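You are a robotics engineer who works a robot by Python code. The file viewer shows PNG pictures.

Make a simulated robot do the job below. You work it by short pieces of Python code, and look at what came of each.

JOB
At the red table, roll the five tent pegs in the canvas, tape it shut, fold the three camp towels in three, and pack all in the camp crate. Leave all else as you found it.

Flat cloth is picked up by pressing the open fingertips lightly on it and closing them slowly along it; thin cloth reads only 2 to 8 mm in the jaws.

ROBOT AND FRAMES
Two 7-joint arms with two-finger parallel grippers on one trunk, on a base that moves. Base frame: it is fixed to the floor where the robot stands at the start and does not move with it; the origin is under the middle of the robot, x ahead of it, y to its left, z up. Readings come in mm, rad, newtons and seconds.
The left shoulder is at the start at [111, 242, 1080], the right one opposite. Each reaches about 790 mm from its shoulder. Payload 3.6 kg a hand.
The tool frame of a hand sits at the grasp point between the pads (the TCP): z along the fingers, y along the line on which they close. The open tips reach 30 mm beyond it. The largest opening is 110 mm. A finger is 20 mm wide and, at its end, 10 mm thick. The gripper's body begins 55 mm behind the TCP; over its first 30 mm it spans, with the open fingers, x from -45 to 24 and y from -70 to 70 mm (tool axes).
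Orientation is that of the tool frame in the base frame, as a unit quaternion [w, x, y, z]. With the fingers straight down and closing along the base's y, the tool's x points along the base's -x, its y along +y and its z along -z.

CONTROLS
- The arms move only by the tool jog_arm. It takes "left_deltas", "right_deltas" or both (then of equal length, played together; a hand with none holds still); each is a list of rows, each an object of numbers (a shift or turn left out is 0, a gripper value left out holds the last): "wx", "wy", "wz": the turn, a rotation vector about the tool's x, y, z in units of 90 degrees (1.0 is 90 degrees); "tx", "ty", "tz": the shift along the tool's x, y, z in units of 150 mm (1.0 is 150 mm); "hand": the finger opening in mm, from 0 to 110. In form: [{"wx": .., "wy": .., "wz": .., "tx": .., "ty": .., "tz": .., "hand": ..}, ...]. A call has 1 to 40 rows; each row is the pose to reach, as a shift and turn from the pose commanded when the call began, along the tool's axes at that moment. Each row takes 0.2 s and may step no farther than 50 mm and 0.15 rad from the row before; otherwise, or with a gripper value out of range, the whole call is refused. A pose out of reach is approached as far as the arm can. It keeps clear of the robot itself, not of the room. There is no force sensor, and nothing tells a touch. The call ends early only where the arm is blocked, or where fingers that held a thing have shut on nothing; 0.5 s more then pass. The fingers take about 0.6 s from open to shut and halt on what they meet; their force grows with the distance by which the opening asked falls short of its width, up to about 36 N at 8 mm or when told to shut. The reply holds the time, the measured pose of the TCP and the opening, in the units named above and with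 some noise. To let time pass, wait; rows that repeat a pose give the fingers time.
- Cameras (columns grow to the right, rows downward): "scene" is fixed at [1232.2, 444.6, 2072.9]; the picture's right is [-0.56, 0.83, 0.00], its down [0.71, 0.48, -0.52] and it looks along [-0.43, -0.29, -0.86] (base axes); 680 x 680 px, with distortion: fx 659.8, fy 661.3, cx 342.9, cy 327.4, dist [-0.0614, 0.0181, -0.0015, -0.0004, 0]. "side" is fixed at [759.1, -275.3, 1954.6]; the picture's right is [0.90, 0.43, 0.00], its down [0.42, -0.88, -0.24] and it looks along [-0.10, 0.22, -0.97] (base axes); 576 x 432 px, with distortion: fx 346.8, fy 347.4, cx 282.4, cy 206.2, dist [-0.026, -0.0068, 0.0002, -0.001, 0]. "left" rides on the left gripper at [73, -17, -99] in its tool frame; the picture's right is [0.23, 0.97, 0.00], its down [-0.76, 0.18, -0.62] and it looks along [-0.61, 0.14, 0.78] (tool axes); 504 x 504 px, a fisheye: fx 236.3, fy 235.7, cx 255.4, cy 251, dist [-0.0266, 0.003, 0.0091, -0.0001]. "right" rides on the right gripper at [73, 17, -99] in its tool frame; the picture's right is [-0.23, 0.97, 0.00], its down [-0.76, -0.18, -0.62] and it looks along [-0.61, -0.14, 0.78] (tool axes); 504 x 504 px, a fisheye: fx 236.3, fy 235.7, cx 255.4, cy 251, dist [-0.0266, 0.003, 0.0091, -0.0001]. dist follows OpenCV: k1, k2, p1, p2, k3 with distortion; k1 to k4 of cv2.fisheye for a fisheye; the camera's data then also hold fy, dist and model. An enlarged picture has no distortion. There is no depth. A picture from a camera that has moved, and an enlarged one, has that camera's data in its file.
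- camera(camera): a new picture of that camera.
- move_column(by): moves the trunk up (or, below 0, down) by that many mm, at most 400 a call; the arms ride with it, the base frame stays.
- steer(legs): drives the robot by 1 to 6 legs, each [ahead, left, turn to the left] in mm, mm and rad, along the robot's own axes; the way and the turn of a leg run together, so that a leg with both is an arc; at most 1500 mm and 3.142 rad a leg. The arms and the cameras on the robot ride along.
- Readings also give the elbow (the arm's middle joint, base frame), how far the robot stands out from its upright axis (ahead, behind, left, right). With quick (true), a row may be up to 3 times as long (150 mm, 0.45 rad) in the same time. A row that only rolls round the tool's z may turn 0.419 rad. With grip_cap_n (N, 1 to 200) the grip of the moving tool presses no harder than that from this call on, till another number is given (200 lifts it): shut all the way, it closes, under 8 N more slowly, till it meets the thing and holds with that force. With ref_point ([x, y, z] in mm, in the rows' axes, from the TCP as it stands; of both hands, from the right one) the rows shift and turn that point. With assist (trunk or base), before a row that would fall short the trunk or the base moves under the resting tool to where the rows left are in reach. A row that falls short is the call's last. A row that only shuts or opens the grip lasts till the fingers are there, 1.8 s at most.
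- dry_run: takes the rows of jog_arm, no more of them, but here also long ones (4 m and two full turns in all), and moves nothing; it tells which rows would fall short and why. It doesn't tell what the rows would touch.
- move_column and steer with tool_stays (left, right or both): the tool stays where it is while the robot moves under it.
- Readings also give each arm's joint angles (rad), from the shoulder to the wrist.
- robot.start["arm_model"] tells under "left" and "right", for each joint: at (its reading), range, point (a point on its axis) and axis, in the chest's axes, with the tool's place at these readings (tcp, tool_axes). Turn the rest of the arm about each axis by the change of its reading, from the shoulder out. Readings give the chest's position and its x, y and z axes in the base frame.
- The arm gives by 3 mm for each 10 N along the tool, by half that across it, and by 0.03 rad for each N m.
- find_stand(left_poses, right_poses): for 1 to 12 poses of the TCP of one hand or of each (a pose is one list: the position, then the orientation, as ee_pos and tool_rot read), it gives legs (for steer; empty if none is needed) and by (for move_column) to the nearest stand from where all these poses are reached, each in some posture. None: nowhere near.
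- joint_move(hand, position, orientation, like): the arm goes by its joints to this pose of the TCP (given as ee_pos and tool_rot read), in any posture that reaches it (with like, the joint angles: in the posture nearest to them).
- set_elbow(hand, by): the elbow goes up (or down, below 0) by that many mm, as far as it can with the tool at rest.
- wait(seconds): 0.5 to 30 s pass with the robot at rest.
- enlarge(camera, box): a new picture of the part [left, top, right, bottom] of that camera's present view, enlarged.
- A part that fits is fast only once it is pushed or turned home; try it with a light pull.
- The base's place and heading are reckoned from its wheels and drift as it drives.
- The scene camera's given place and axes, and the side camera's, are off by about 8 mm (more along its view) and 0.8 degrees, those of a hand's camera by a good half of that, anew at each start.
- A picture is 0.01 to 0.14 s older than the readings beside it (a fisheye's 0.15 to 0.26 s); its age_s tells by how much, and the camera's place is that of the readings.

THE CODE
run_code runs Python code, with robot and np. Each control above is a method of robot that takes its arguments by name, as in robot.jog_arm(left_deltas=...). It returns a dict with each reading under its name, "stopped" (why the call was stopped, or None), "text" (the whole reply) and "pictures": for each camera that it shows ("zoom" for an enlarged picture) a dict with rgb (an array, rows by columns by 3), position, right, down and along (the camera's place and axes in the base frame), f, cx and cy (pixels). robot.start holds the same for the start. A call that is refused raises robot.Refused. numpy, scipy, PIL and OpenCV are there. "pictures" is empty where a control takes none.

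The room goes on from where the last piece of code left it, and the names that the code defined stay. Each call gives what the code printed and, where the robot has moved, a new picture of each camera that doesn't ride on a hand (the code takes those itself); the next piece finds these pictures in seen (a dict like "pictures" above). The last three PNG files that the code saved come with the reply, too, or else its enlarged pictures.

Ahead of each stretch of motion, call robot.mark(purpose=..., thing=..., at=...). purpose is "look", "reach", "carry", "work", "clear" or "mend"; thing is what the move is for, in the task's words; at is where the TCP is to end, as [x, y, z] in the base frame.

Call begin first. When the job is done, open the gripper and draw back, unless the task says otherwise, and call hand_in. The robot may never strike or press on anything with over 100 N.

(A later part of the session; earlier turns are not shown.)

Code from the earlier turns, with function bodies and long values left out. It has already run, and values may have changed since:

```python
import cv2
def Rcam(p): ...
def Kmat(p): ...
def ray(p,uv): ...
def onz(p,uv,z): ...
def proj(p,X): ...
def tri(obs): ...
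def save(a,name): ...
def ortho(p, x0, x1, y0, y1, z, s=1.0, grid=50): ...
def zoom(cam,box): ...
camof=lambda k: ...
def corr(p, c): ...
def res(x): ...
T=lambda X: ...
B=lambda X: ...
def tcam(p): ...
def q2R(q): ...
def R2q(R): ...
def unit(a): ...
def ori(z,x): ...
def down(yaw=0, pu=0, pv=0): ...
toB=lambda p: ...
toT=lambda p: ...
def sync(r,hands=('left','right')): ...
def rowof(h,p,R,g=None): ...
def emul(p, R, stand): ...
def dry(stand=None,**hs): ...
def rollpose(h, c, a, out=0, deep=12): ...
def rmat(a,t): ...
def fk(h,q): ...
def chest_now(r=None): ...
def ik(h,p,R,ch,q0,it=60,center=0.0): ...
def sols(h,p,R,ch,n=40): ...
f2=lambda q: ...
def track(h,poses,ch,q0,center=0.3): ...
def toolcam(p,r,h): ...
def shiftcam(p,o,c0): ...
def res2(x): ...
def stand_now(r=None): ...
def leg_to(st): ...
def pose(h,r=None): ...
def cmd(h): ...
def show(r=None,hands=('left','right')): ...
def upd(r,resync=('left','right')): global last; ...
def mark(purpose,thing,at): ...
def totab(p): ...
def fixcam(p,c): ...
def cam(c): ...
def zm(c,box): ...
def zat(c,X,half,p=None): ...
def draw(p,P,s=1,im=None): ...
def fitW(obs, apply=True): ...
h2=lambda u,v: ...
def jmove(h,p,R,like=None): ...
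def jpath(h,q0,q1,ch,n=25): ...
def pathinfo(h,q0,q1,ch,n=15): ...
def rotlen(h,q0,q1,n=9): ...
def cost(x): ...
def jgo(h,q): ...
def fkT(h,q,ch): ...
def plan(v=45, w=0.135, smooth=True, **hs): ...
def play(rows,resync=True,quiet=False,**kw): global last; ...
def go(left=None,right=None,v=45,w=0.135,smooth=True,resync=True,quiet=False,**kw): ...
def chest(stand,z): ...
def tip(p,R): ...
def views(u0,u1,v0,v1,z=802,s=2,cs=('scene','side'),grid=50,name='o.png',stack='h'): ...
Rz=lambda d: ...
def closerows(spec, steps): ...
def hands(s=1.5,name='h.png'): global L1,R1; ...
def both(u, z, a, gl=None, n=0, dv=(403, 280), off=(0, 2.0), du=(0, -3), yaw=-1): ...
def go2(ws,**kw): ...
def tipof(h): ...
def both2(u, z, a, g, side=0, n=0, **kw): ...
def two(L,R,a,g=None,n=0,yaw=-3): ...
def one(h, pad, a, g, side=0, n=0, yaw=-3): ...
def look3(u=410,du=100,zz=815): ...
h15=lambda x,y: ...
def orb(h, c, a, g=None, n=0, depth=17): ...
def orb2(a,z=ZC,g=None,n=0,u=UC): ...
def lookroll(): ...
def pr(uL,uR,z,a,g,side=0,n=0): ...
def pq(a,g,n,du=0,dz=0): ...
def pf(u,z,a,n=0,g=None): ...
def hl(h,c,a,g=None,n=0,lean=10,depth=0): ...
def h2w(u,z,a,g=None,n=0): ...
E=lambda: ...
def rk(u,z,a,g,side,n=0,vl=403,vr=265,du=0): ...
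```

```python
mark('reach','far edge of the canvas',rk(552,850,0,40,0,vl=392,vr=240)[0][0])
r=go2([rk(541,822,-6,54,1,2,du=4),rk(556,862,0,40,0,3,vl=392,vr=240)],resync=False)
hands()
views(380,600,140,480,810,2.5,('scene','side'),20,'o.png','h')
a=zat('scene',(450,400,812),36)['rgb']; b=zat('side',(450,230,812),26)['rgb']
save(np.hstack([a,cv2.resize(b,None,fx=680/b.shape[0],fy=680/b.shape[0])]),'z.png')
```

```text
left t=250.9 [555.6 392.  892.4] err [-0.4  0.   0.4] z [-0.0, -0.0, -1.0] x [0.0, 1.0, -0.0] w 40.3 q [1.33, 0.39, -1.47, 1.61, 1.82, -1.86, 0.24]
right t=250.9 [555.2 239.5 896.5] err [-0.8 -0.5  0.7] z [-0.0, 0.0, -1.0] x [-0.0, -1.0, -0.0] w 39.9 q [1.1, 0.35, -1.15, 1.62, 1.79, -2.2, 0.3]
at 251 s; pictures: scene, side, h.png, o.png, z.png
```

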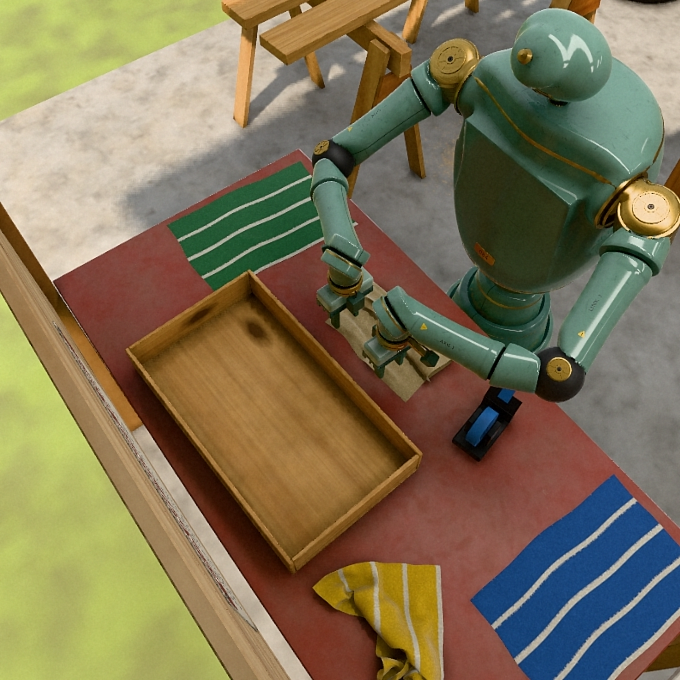

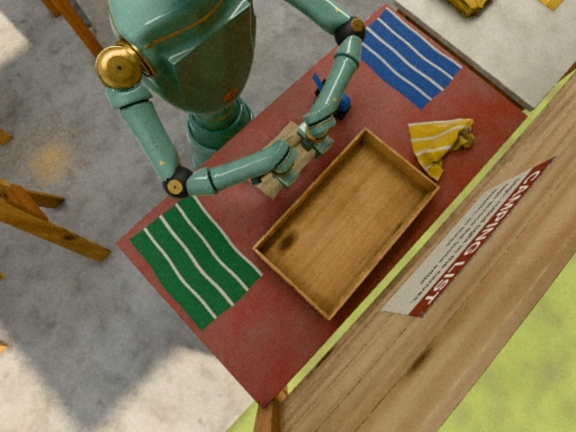

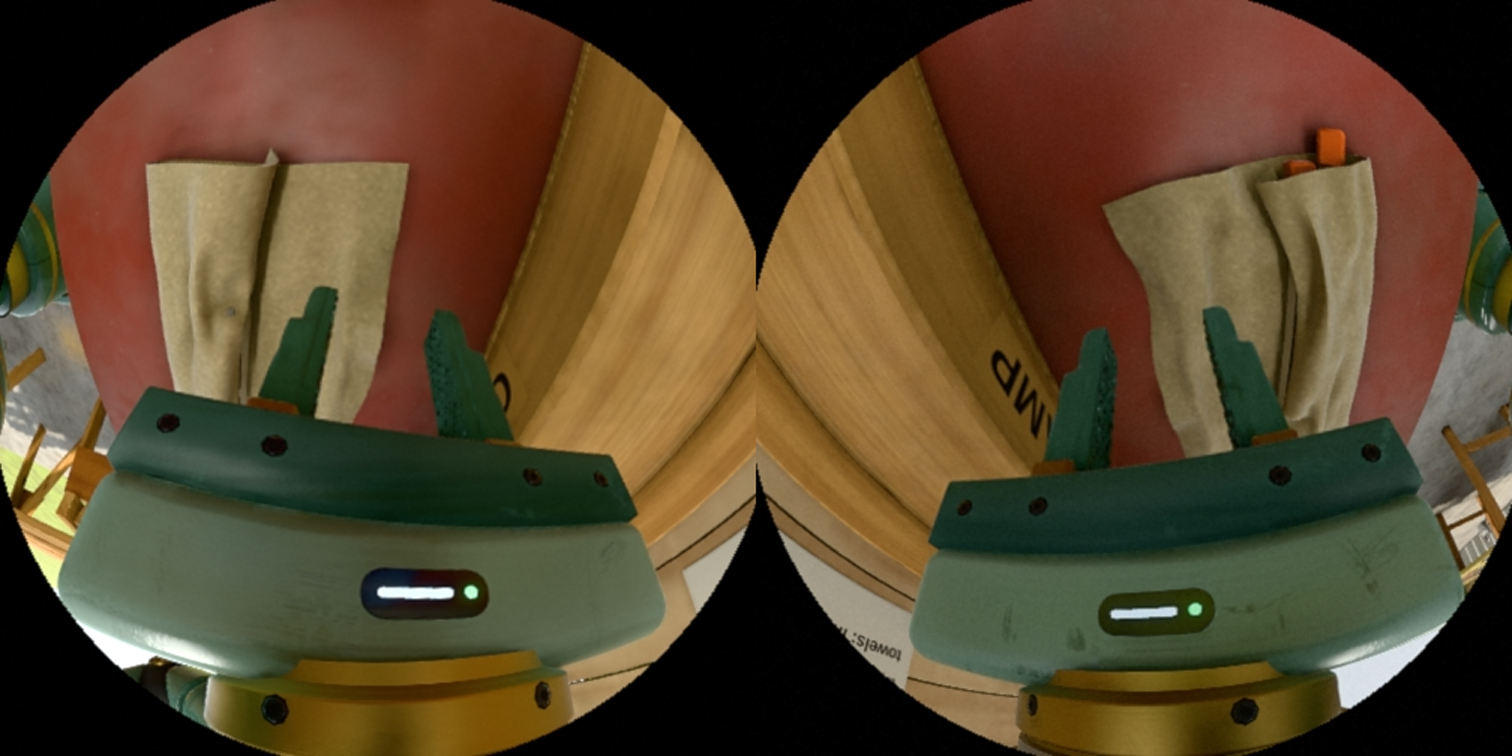

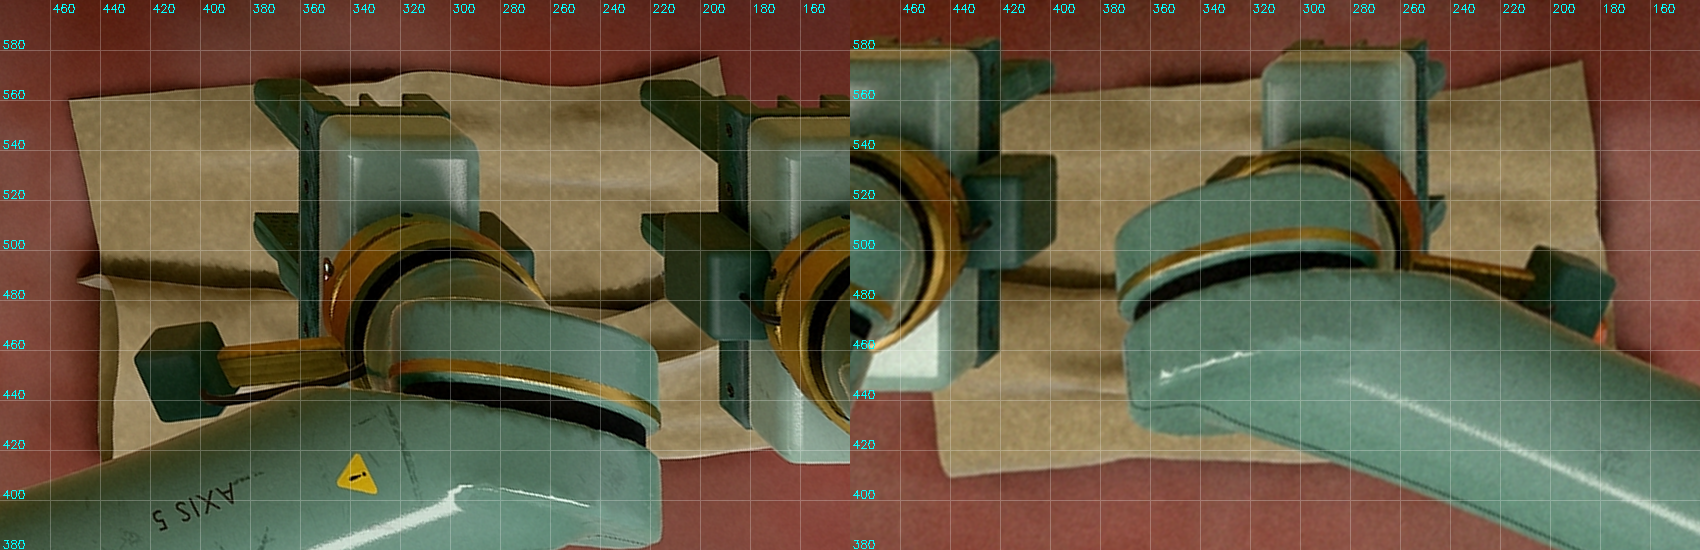

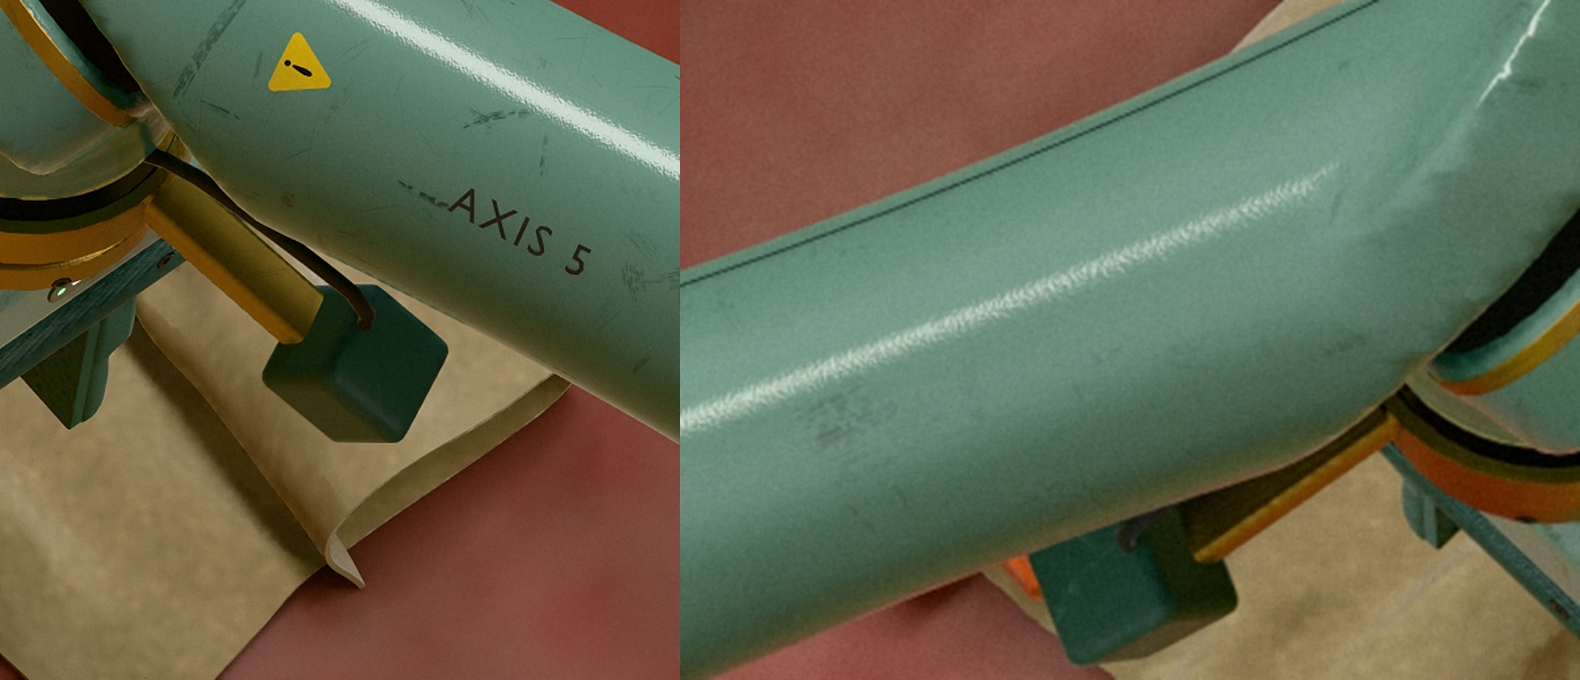

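```python
a=zm('left',[80,85,270,275]); b=zm('right',[255,75,465,285])
save(cv2.resize(np.hstack([a['rgb'],b['rgb']]),None,fx=1.6,fy=1.6,interpolation=cv2.INTER_CUBIC),'h.png')
save(np.hstack([ortho(a,400,560,290,460,812,4,20),ortho(b,400,560,150,330,812,4,20)]),'o.png')
```

```text
at 251 s; pictures: h.png, o.png
```

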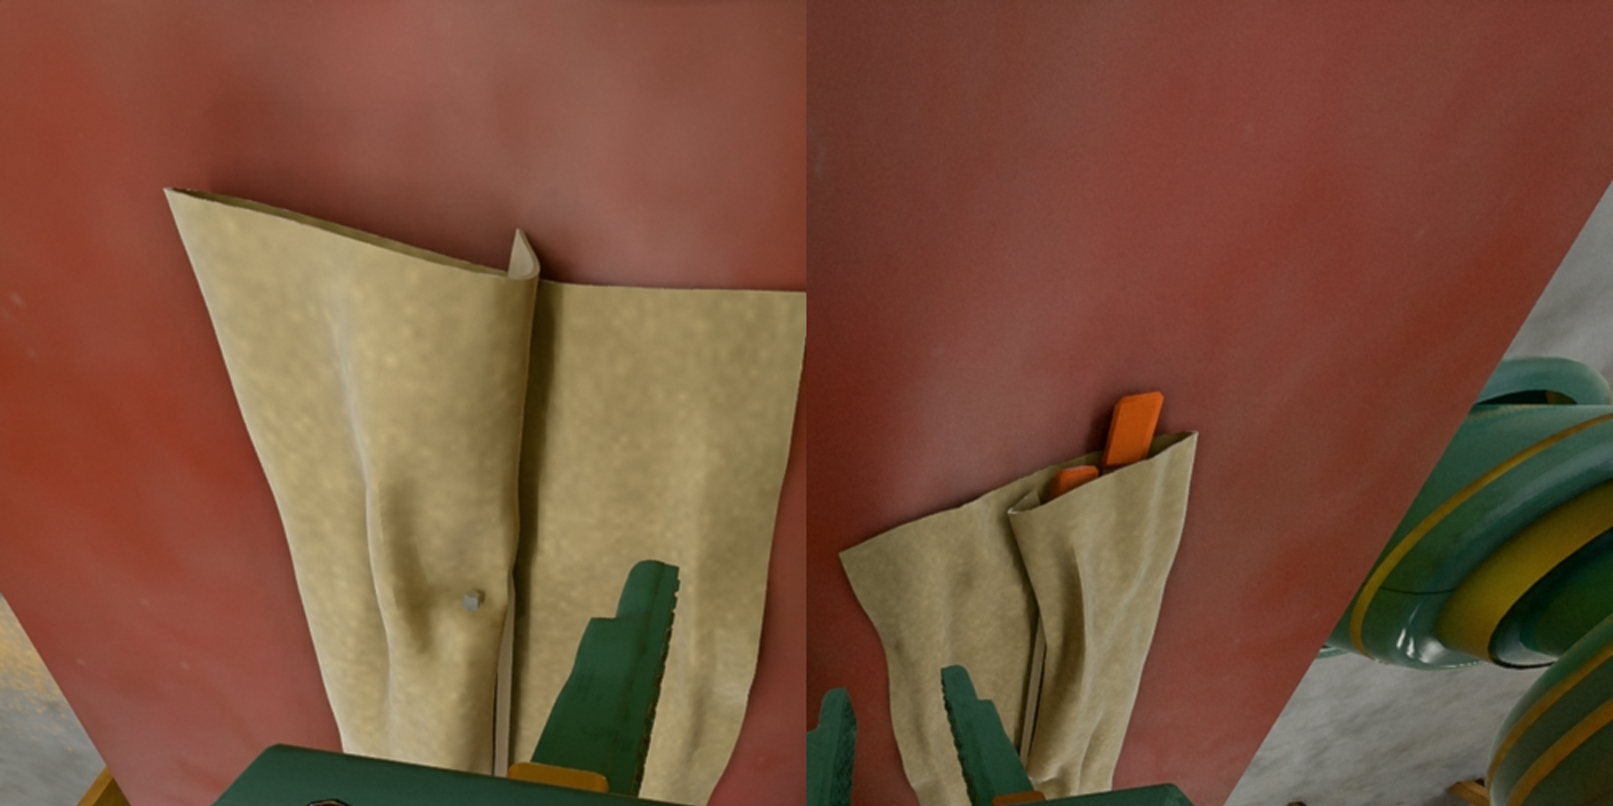

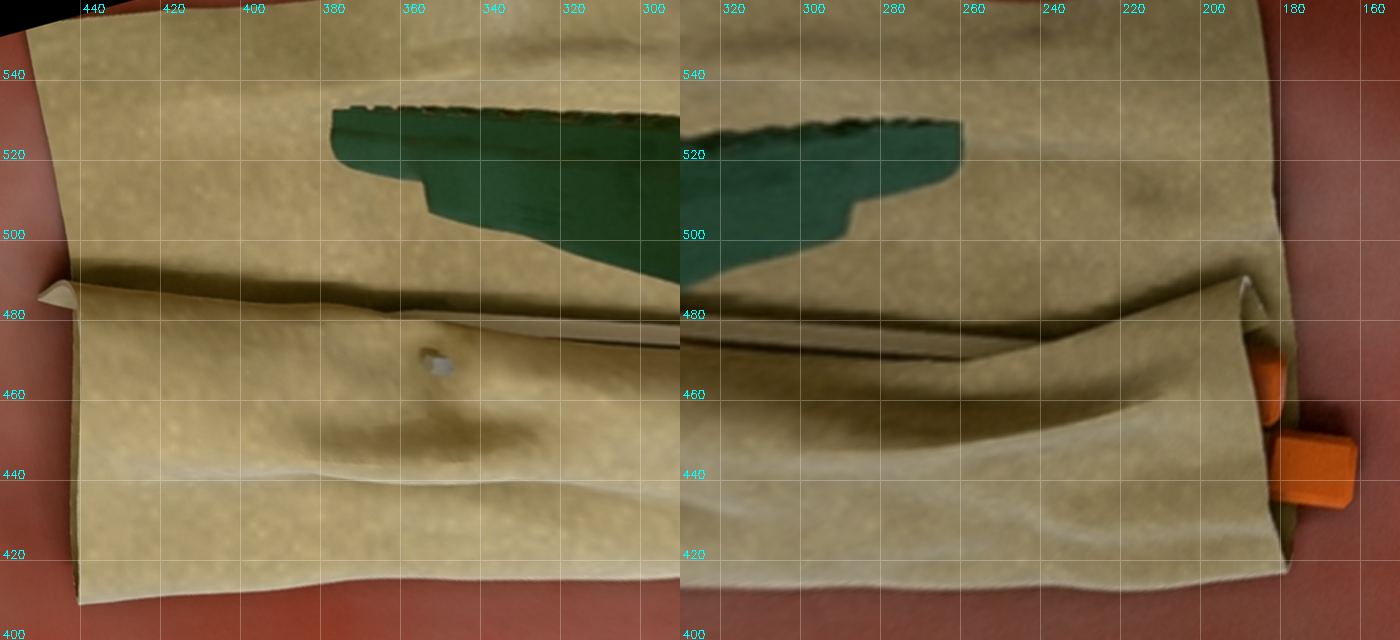

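```python
Lp=lambda z,g,n=0:one('left',(466,427,z),5,g,-1,n,yaw=0)
Rp=lambda z,g,n=0:one('right',(469,200,z),-22,g,-1,n,yaw=0)
print(dry(left=[Lp(801,32),one('left',(395,427,835),-20,0,0,0,yaw=0),one('left',(350,427,802),0,0,0,0,yaw=0)],right=[Rp(820,30),one('right',(395,200,835),-20,0,0,0,yaw=0),one('right',(350,200,805),0,0,0,0,yaw=0)])['text'][:500])
mark('mend','canvas: pinch the inner flap',Lp(801,32)[0])
r=go(left=[Lp(840,32,2),Lp(806,32,3)],right=[Rp(850,30,2),Rp(824,30,3)],resync=False); print(E())
a=zm('left',[160,130,340,310]); b=zm('right',[180,130,360,310])
save(cv2.resize(np.hstack([a['rgb'],b['rgb']]),None,fx=1.5,fy=1.5,interpolation=cv2.INTER_CUBIC),'h.png')
```

```text
every row is in reach
left t=252.5 [478.7 426.5 837.2] err [-0.6 -0.5 -0.1] z [0.08, -0.0, -1.0] x [0.0, 1.0, -0.0] w 32.0 q [1.16, 0.57, -1.54, 1.95, 1.52, -1.78, 0.39]
right t=252.5 [493.8 199.3 846.2] err [-0.3 -0.7  0. ] z [-0.37, -0.0, -0.93] x [-0.0, -1.0, 0.0] w 30.0 q [1.04, 0.42, -1.2, 1.53, 2.12, -2.27, 0.27]
[-0.1, 0.0]
at 253 s; pictures: scene, side, h.png
```

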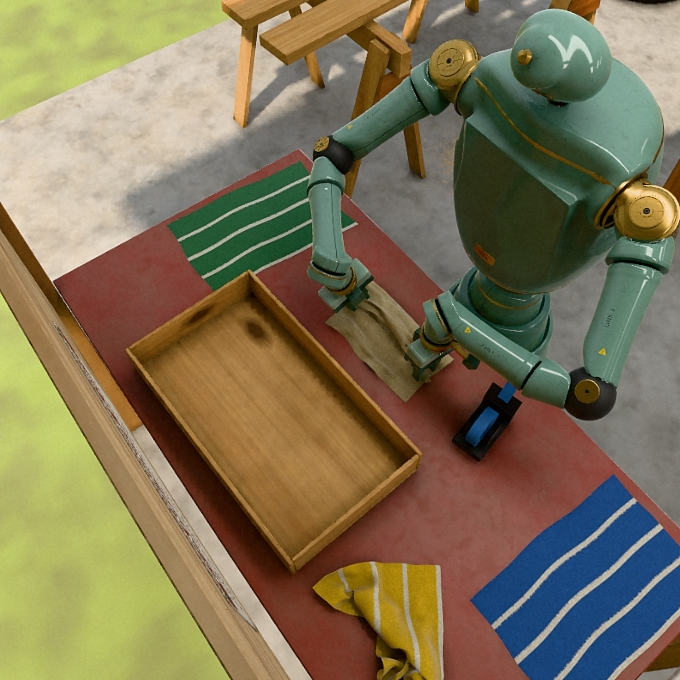

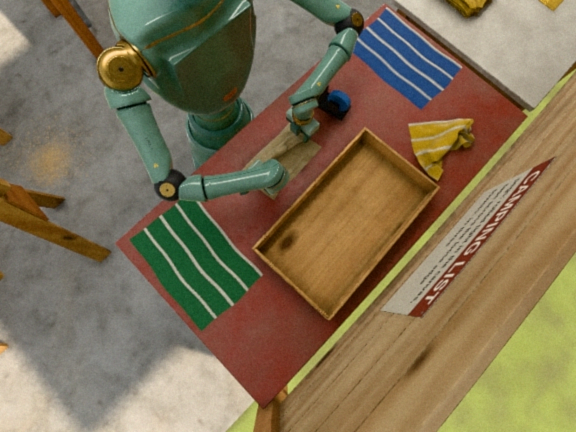

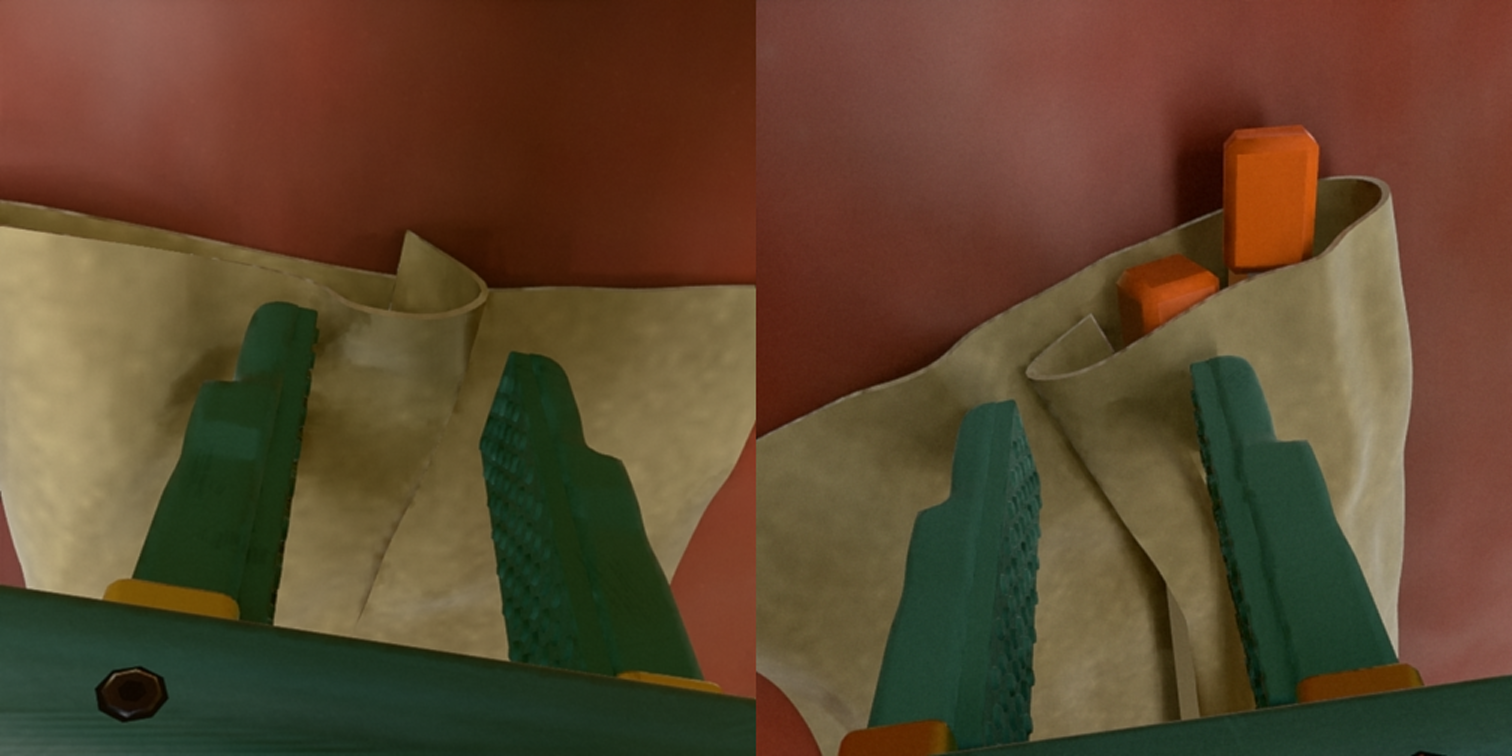

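```python
r=go(left=[Lp(802,32,2),Lp(802.5,10,5)],right=[Rp(819.5,30,2),Rp(819.5,10,5)],resync=False); print(E())
r=go(left=[Lp(803,0,1)],right=[Rp(820,0,1)],resync=False,smooth=False)
a=zm('left',[160,130,340,310]); b=zm('right',[180,130,360,310])
save(cv2.resize(np.hstack([a['rgb'],b['rgb']]),None,fx=1.5,fy=1.5,interpolation=cv2.INTER_CUBIC),'h.png')
```

```text
left t=254.6 [467.6 426.7 832.9] err [-0.7 -0.3  0.1] z [0.09, 0.0, -1.0] x [0.0, 1.0, 0.0] w 10.2 q [1.14, 0.57, -1.56, 1.98, 1.5, -1.79, 0.42]
right t=254.6 [484.5 199.6 845.7] err [-0.4 -0.4  0.3] z [-0.38, -0.0, -0.93] x [0.0, -1.0, 0.0] w 9.2 q [1.03, 0.44, -1.21, 1.57, 2.12, -2.26, 0.29]
[0.1, 0.3]
left t=255.5 [463.3 426.8 832.9] err [-0.1 -0.2  0. ] z [0.09, 0.0, -1.0] x [0.0, 1.0, 0.0] w 3.0 q [1.14, 0.58, -1.56, 1.99, 1.5, -1.79, 0.44]
right t=255.5 [479.7 199.9 848.5] err [-0.6 -0.1  0.7] z [-0.38, 0.0, -0.93] x [-0.0, -1.0, -0.0] w 3.3 q [1.03, 0.45, -1.22, 1.6, 2.13, -2.26, 0.31]
at 256 s; pictures: scene, side, h.png
```

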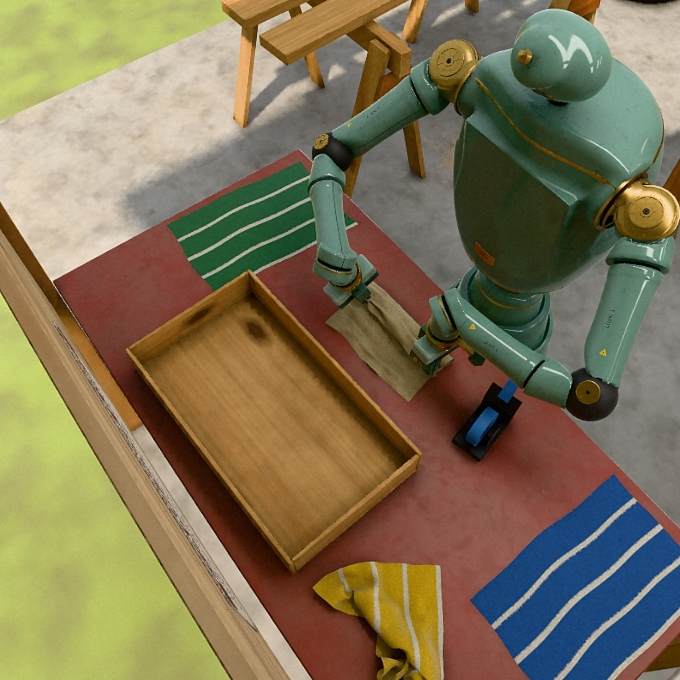

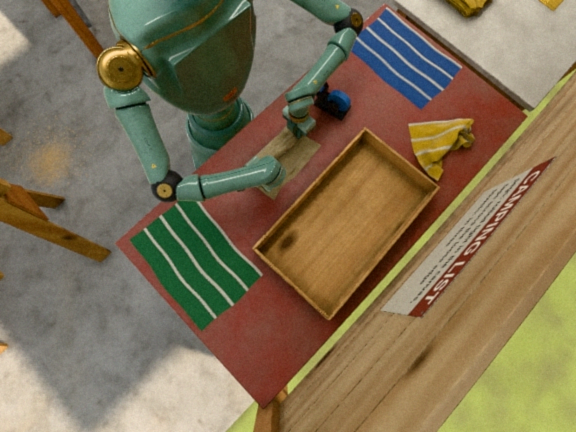

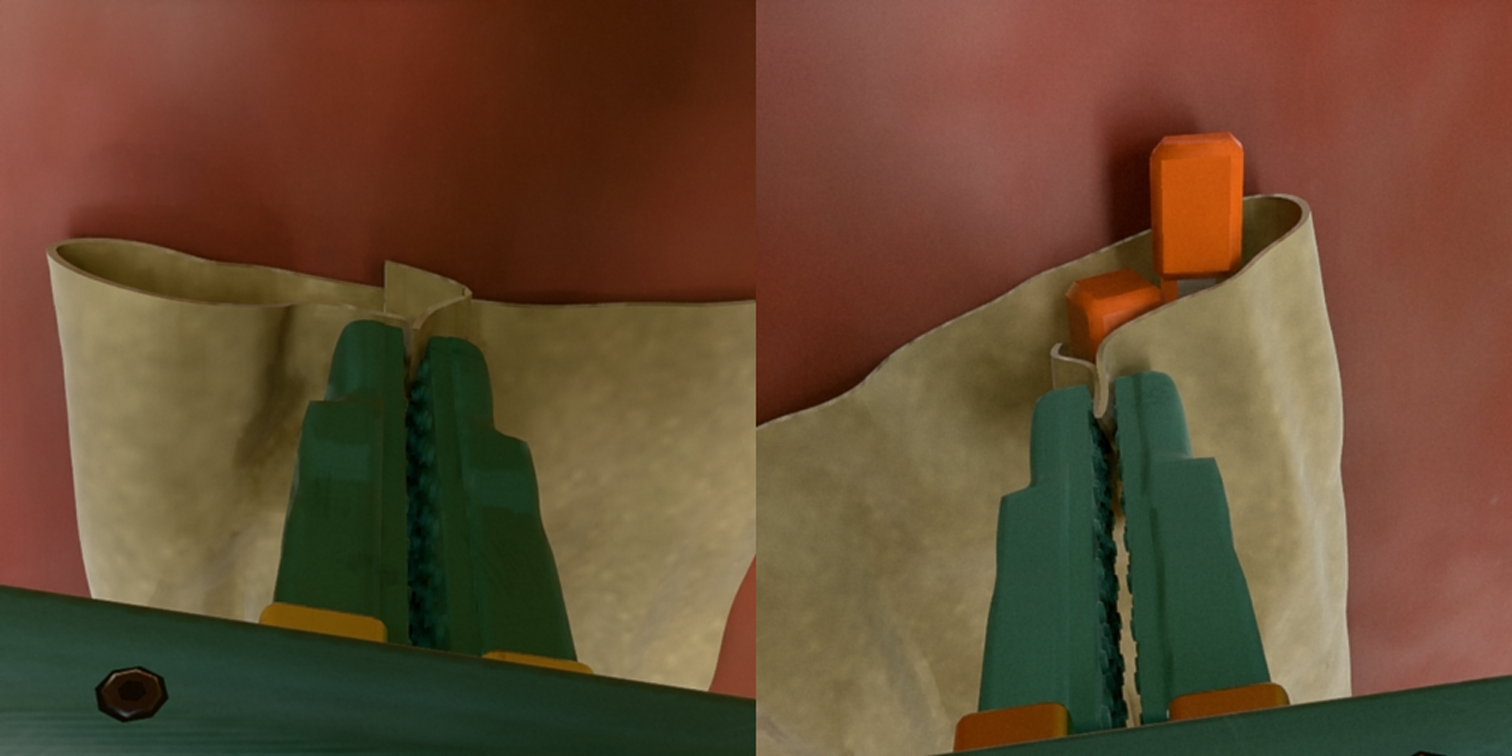

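```python
def fl(u,z,a,n=0,g=0,vl=427,vr=200): return one('left',(u,vl,z),a,g,0,n,yaw=0),one('right',(u+1,vr,z+4),a,g,0,n,yaw=0)
mark('mend','canvas: uncover the pegs',fl(380,835,-10)[0][0])
w0=(one('left',(462,427,832),0,0,0,3,yaw=0),one('right',(464,200,840),-16,0,0,3,yaw=0))
r=go2([w0,fl(440,852,-10,2),fl(405,852,-12,2),fl(378,836,-14,2)],resync=False)
hands()
views(340,600,140,480,808,2.5,('scene','side'),20,'o.png','h')
```

```text
left t=258.6 [384.  426.6 865. ] err [-1.2 -0.4 -0.1] z [-0.24, -0.0, -0.97] x [-0.0, 1.0, -0.0] w 2.6 q [1.23, 0.6, -1.61, 2.1, 1.9, -1.84, 0.53]
right t=258.6 [386.6 199.2 869. ] err [ 0.4 -0.8 -0.1] z [-0.24, 0.0, -0.97] x [-0.0, -1.0, 0.0] w 3.0 q [0.97, 0.61, -1.3, 2.11, 1.98, -2.18, 0.6]
at 259 s; pictures: scene, side, h.png, o.png
```

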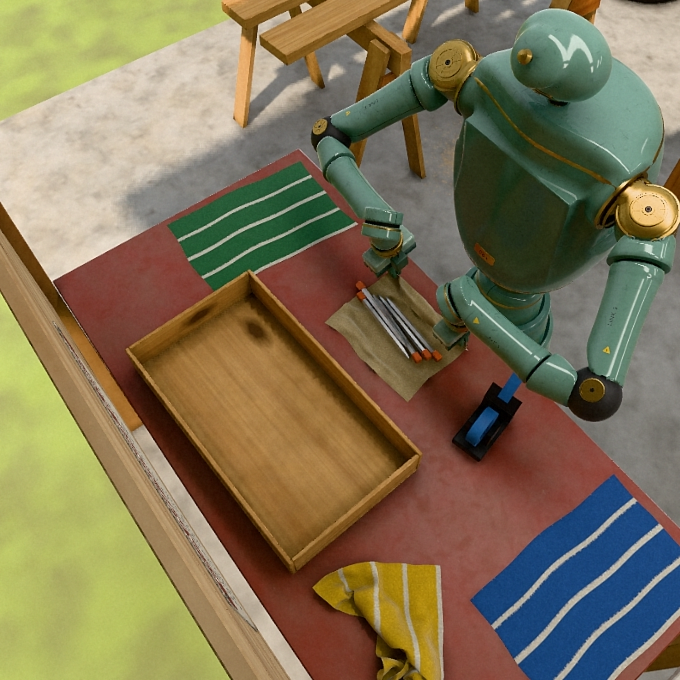

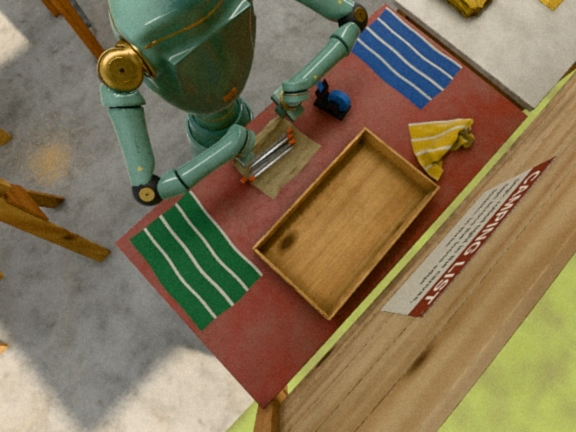

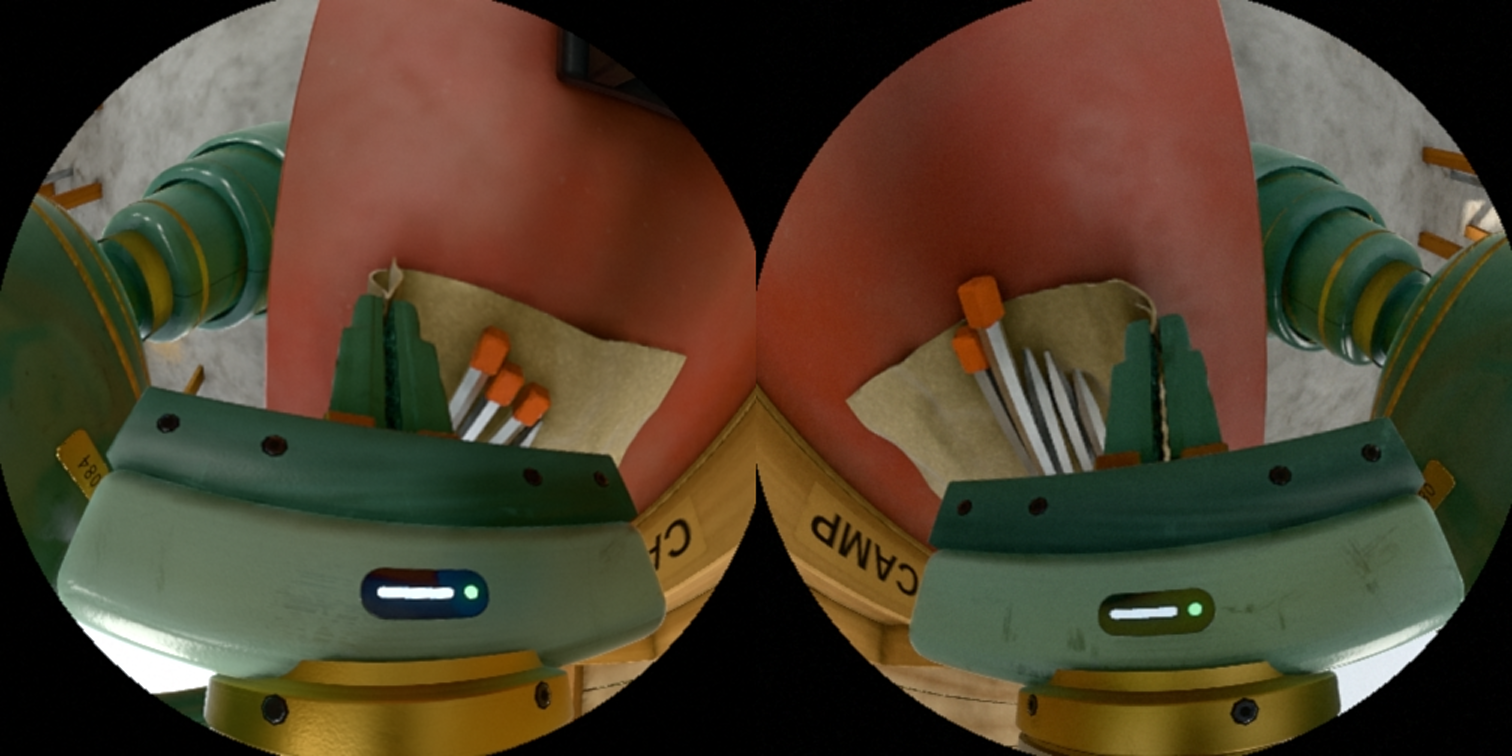

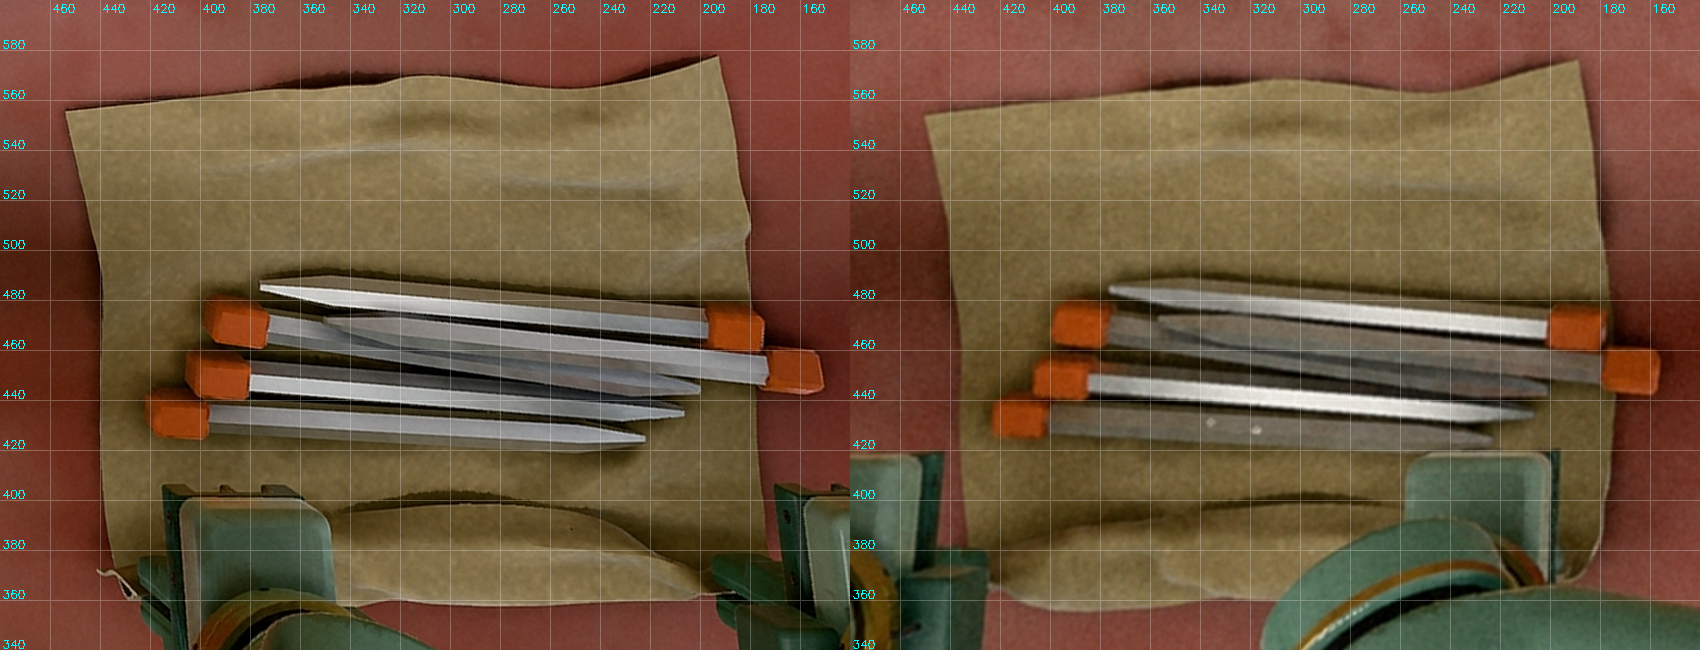

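```python
mark('mend','canvas: lay the flap back',fl(352,812,-10)[1][0])
r=go2([fl(356,814,-10,3)],resync=False)
p,R=cmd('right'); r=play({'right':[(p,R,18.)]},resync=False,quiet=True)
RPu=lambda v,z,g=0,n=0:one('right',(461,v,z),0,g,0,n,yaw=0)
mark('mend','tent pegs: push two of them to the middle',RPu(192,809)[0])
r=go(right=[one('right',(360,196,850),-10,18,0,2,yaw=0),one('right',(440,145,850),0,0,0,2,yaw=0),RPu(135,809,0,3)],resync=False)
hands()
views(320,600,120,480,808,2.3,('scene','side'),20,'o.png','h')
```

```text
left t=259.8 [360.8 426.3 843.6] err [-0.5 -0.7  0.1] z [-0.17, 0.0, -0.98] x [0.0, 1.0, 0.0] w 2.6 q [1.14, 0.6, -1.64, 2.18, 1.73, -1.84, 0.62]
right t=259.8 [362.5 199.7 847.1] err [ 0.3 -0.3 -0.4] z [-0.17, 0.0, -0.99] x [-0.0, -1.0, 0.0] w 3.0 q [0.86, 0.62, -1.31, 2.19, 1.8, -2.18, 0.64]
right t=262.6 [461.1 134.7 838.8] err [ 0.1 -0.3 -0.2] z [0.0, -0.0, -1.0] x [0.0, -1.0, 0.0] w 0.0 q [0.8, 0.74, -1.1, 2.03, 1.61, -2.05, 0.22]
at 263 s; pictures: scene, side, h.png, o.png
```

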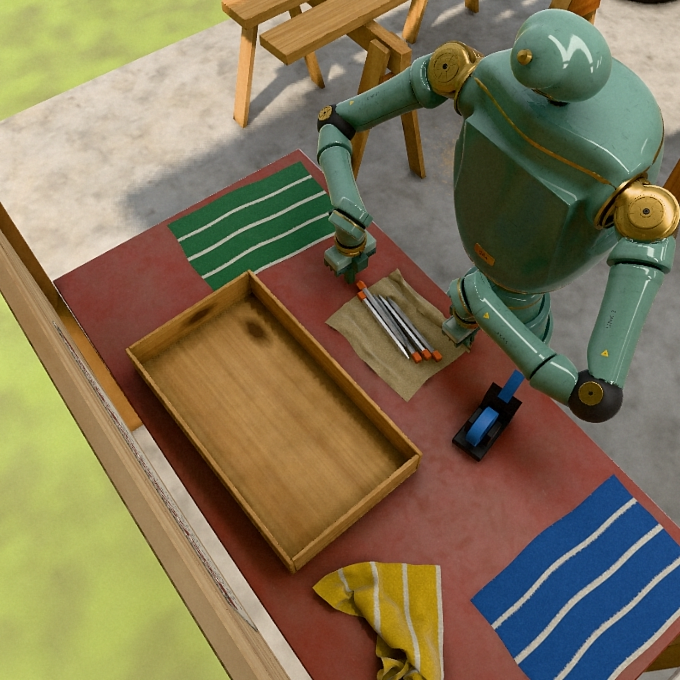

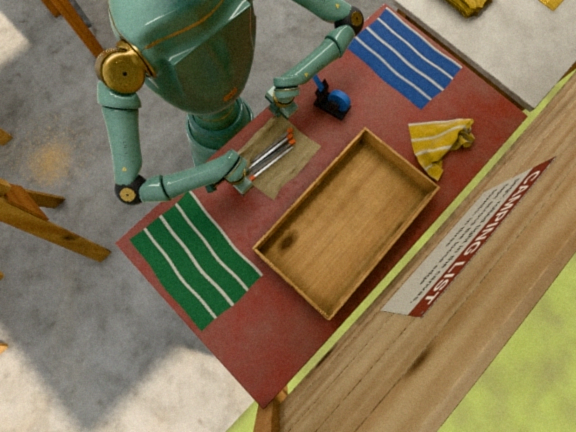

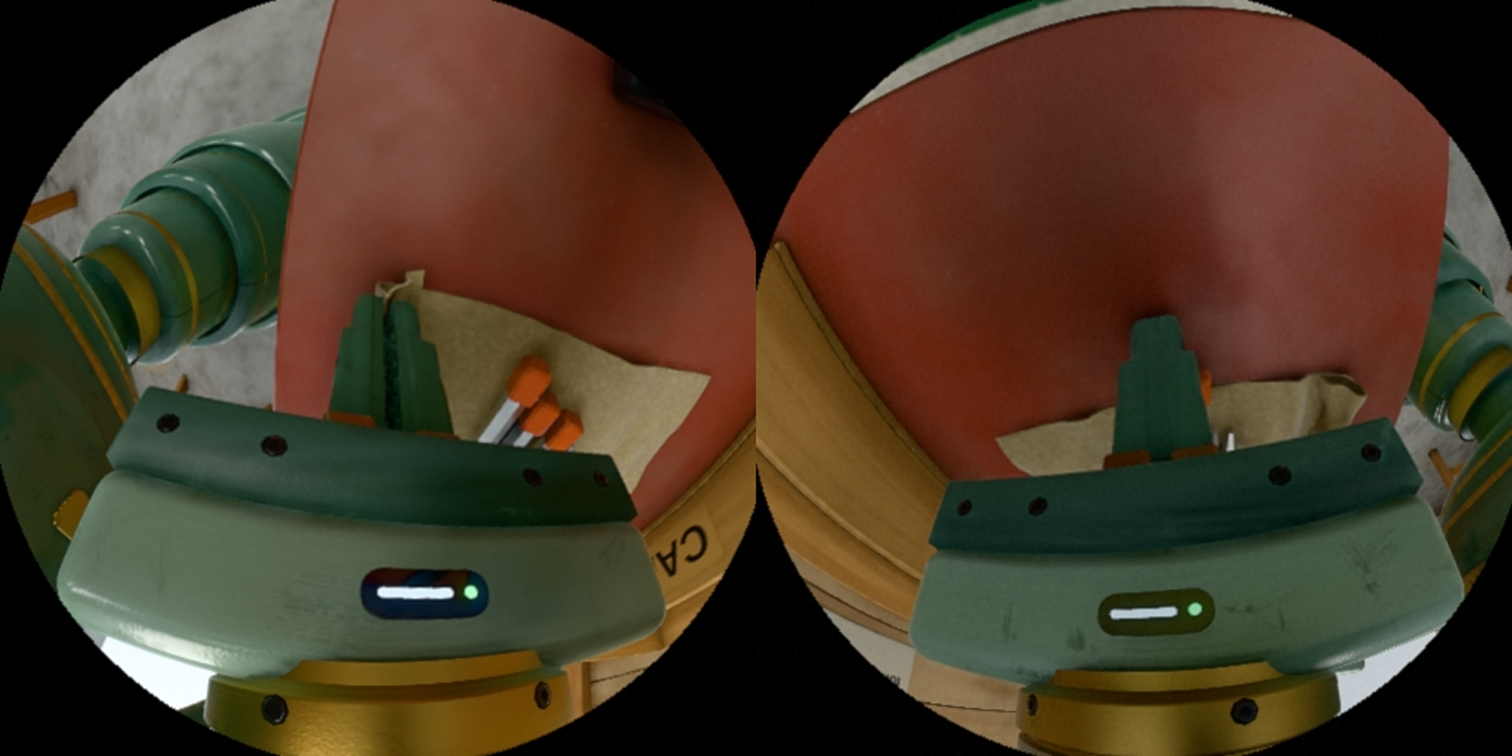

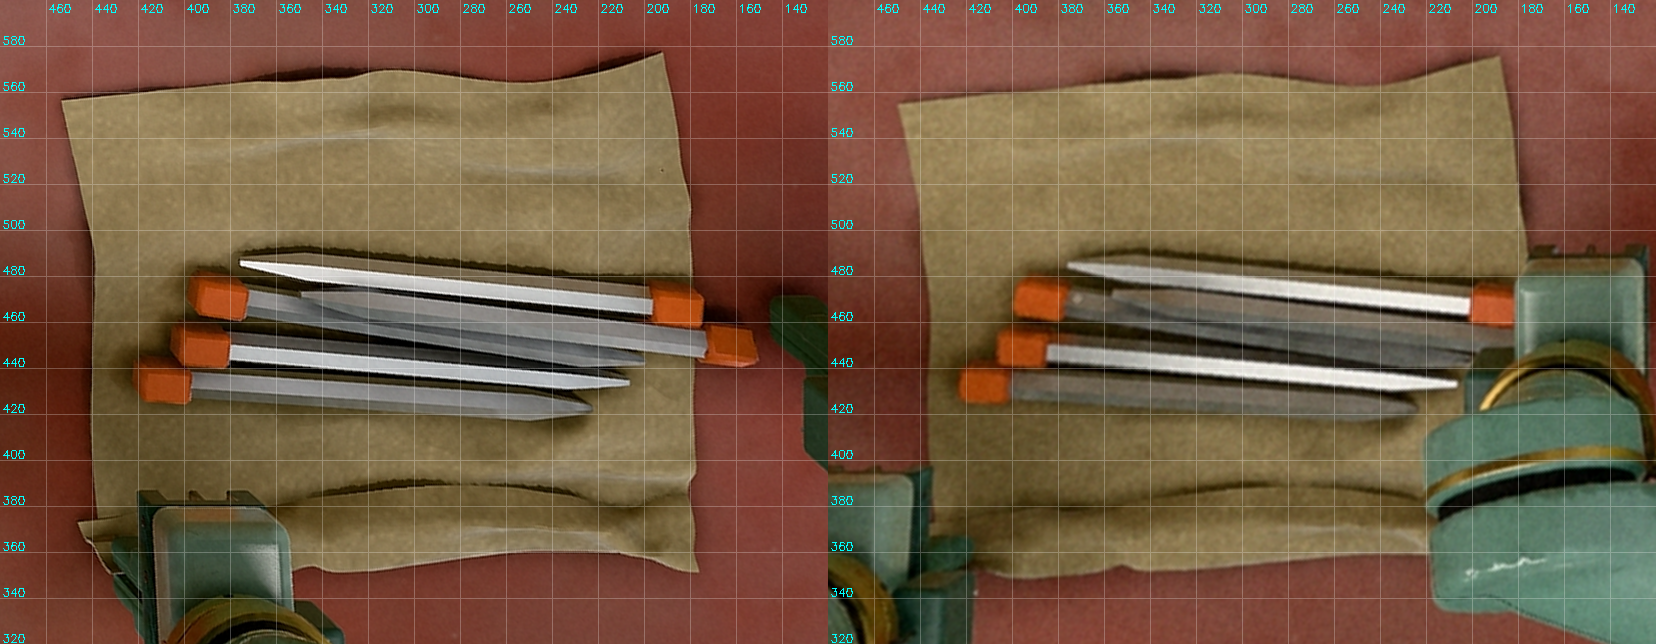

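```python
r=go(right=[one('right',(458,146,809),0,0,0,1,yaw=0),one('right',(463,194,809),0,0,0,8,yaw=0)],resync=False)
hands()
views(320,600,120,480,808,2.3,('scene','side'),20,'o.png','h')
```

```text
right t=264.9 [463.3 193.5 838.7] err [ 0.3 -0.5 -0.3] z [0.0, -0.0, -1.0] x [0.0, -1.0, 0.0] w 0.0 q [0.86, 0.56, -1.17, 1.96, 1.62, -2.13, 0.36]
at 265 s; pictures: scene, side, h.png, o.png
```

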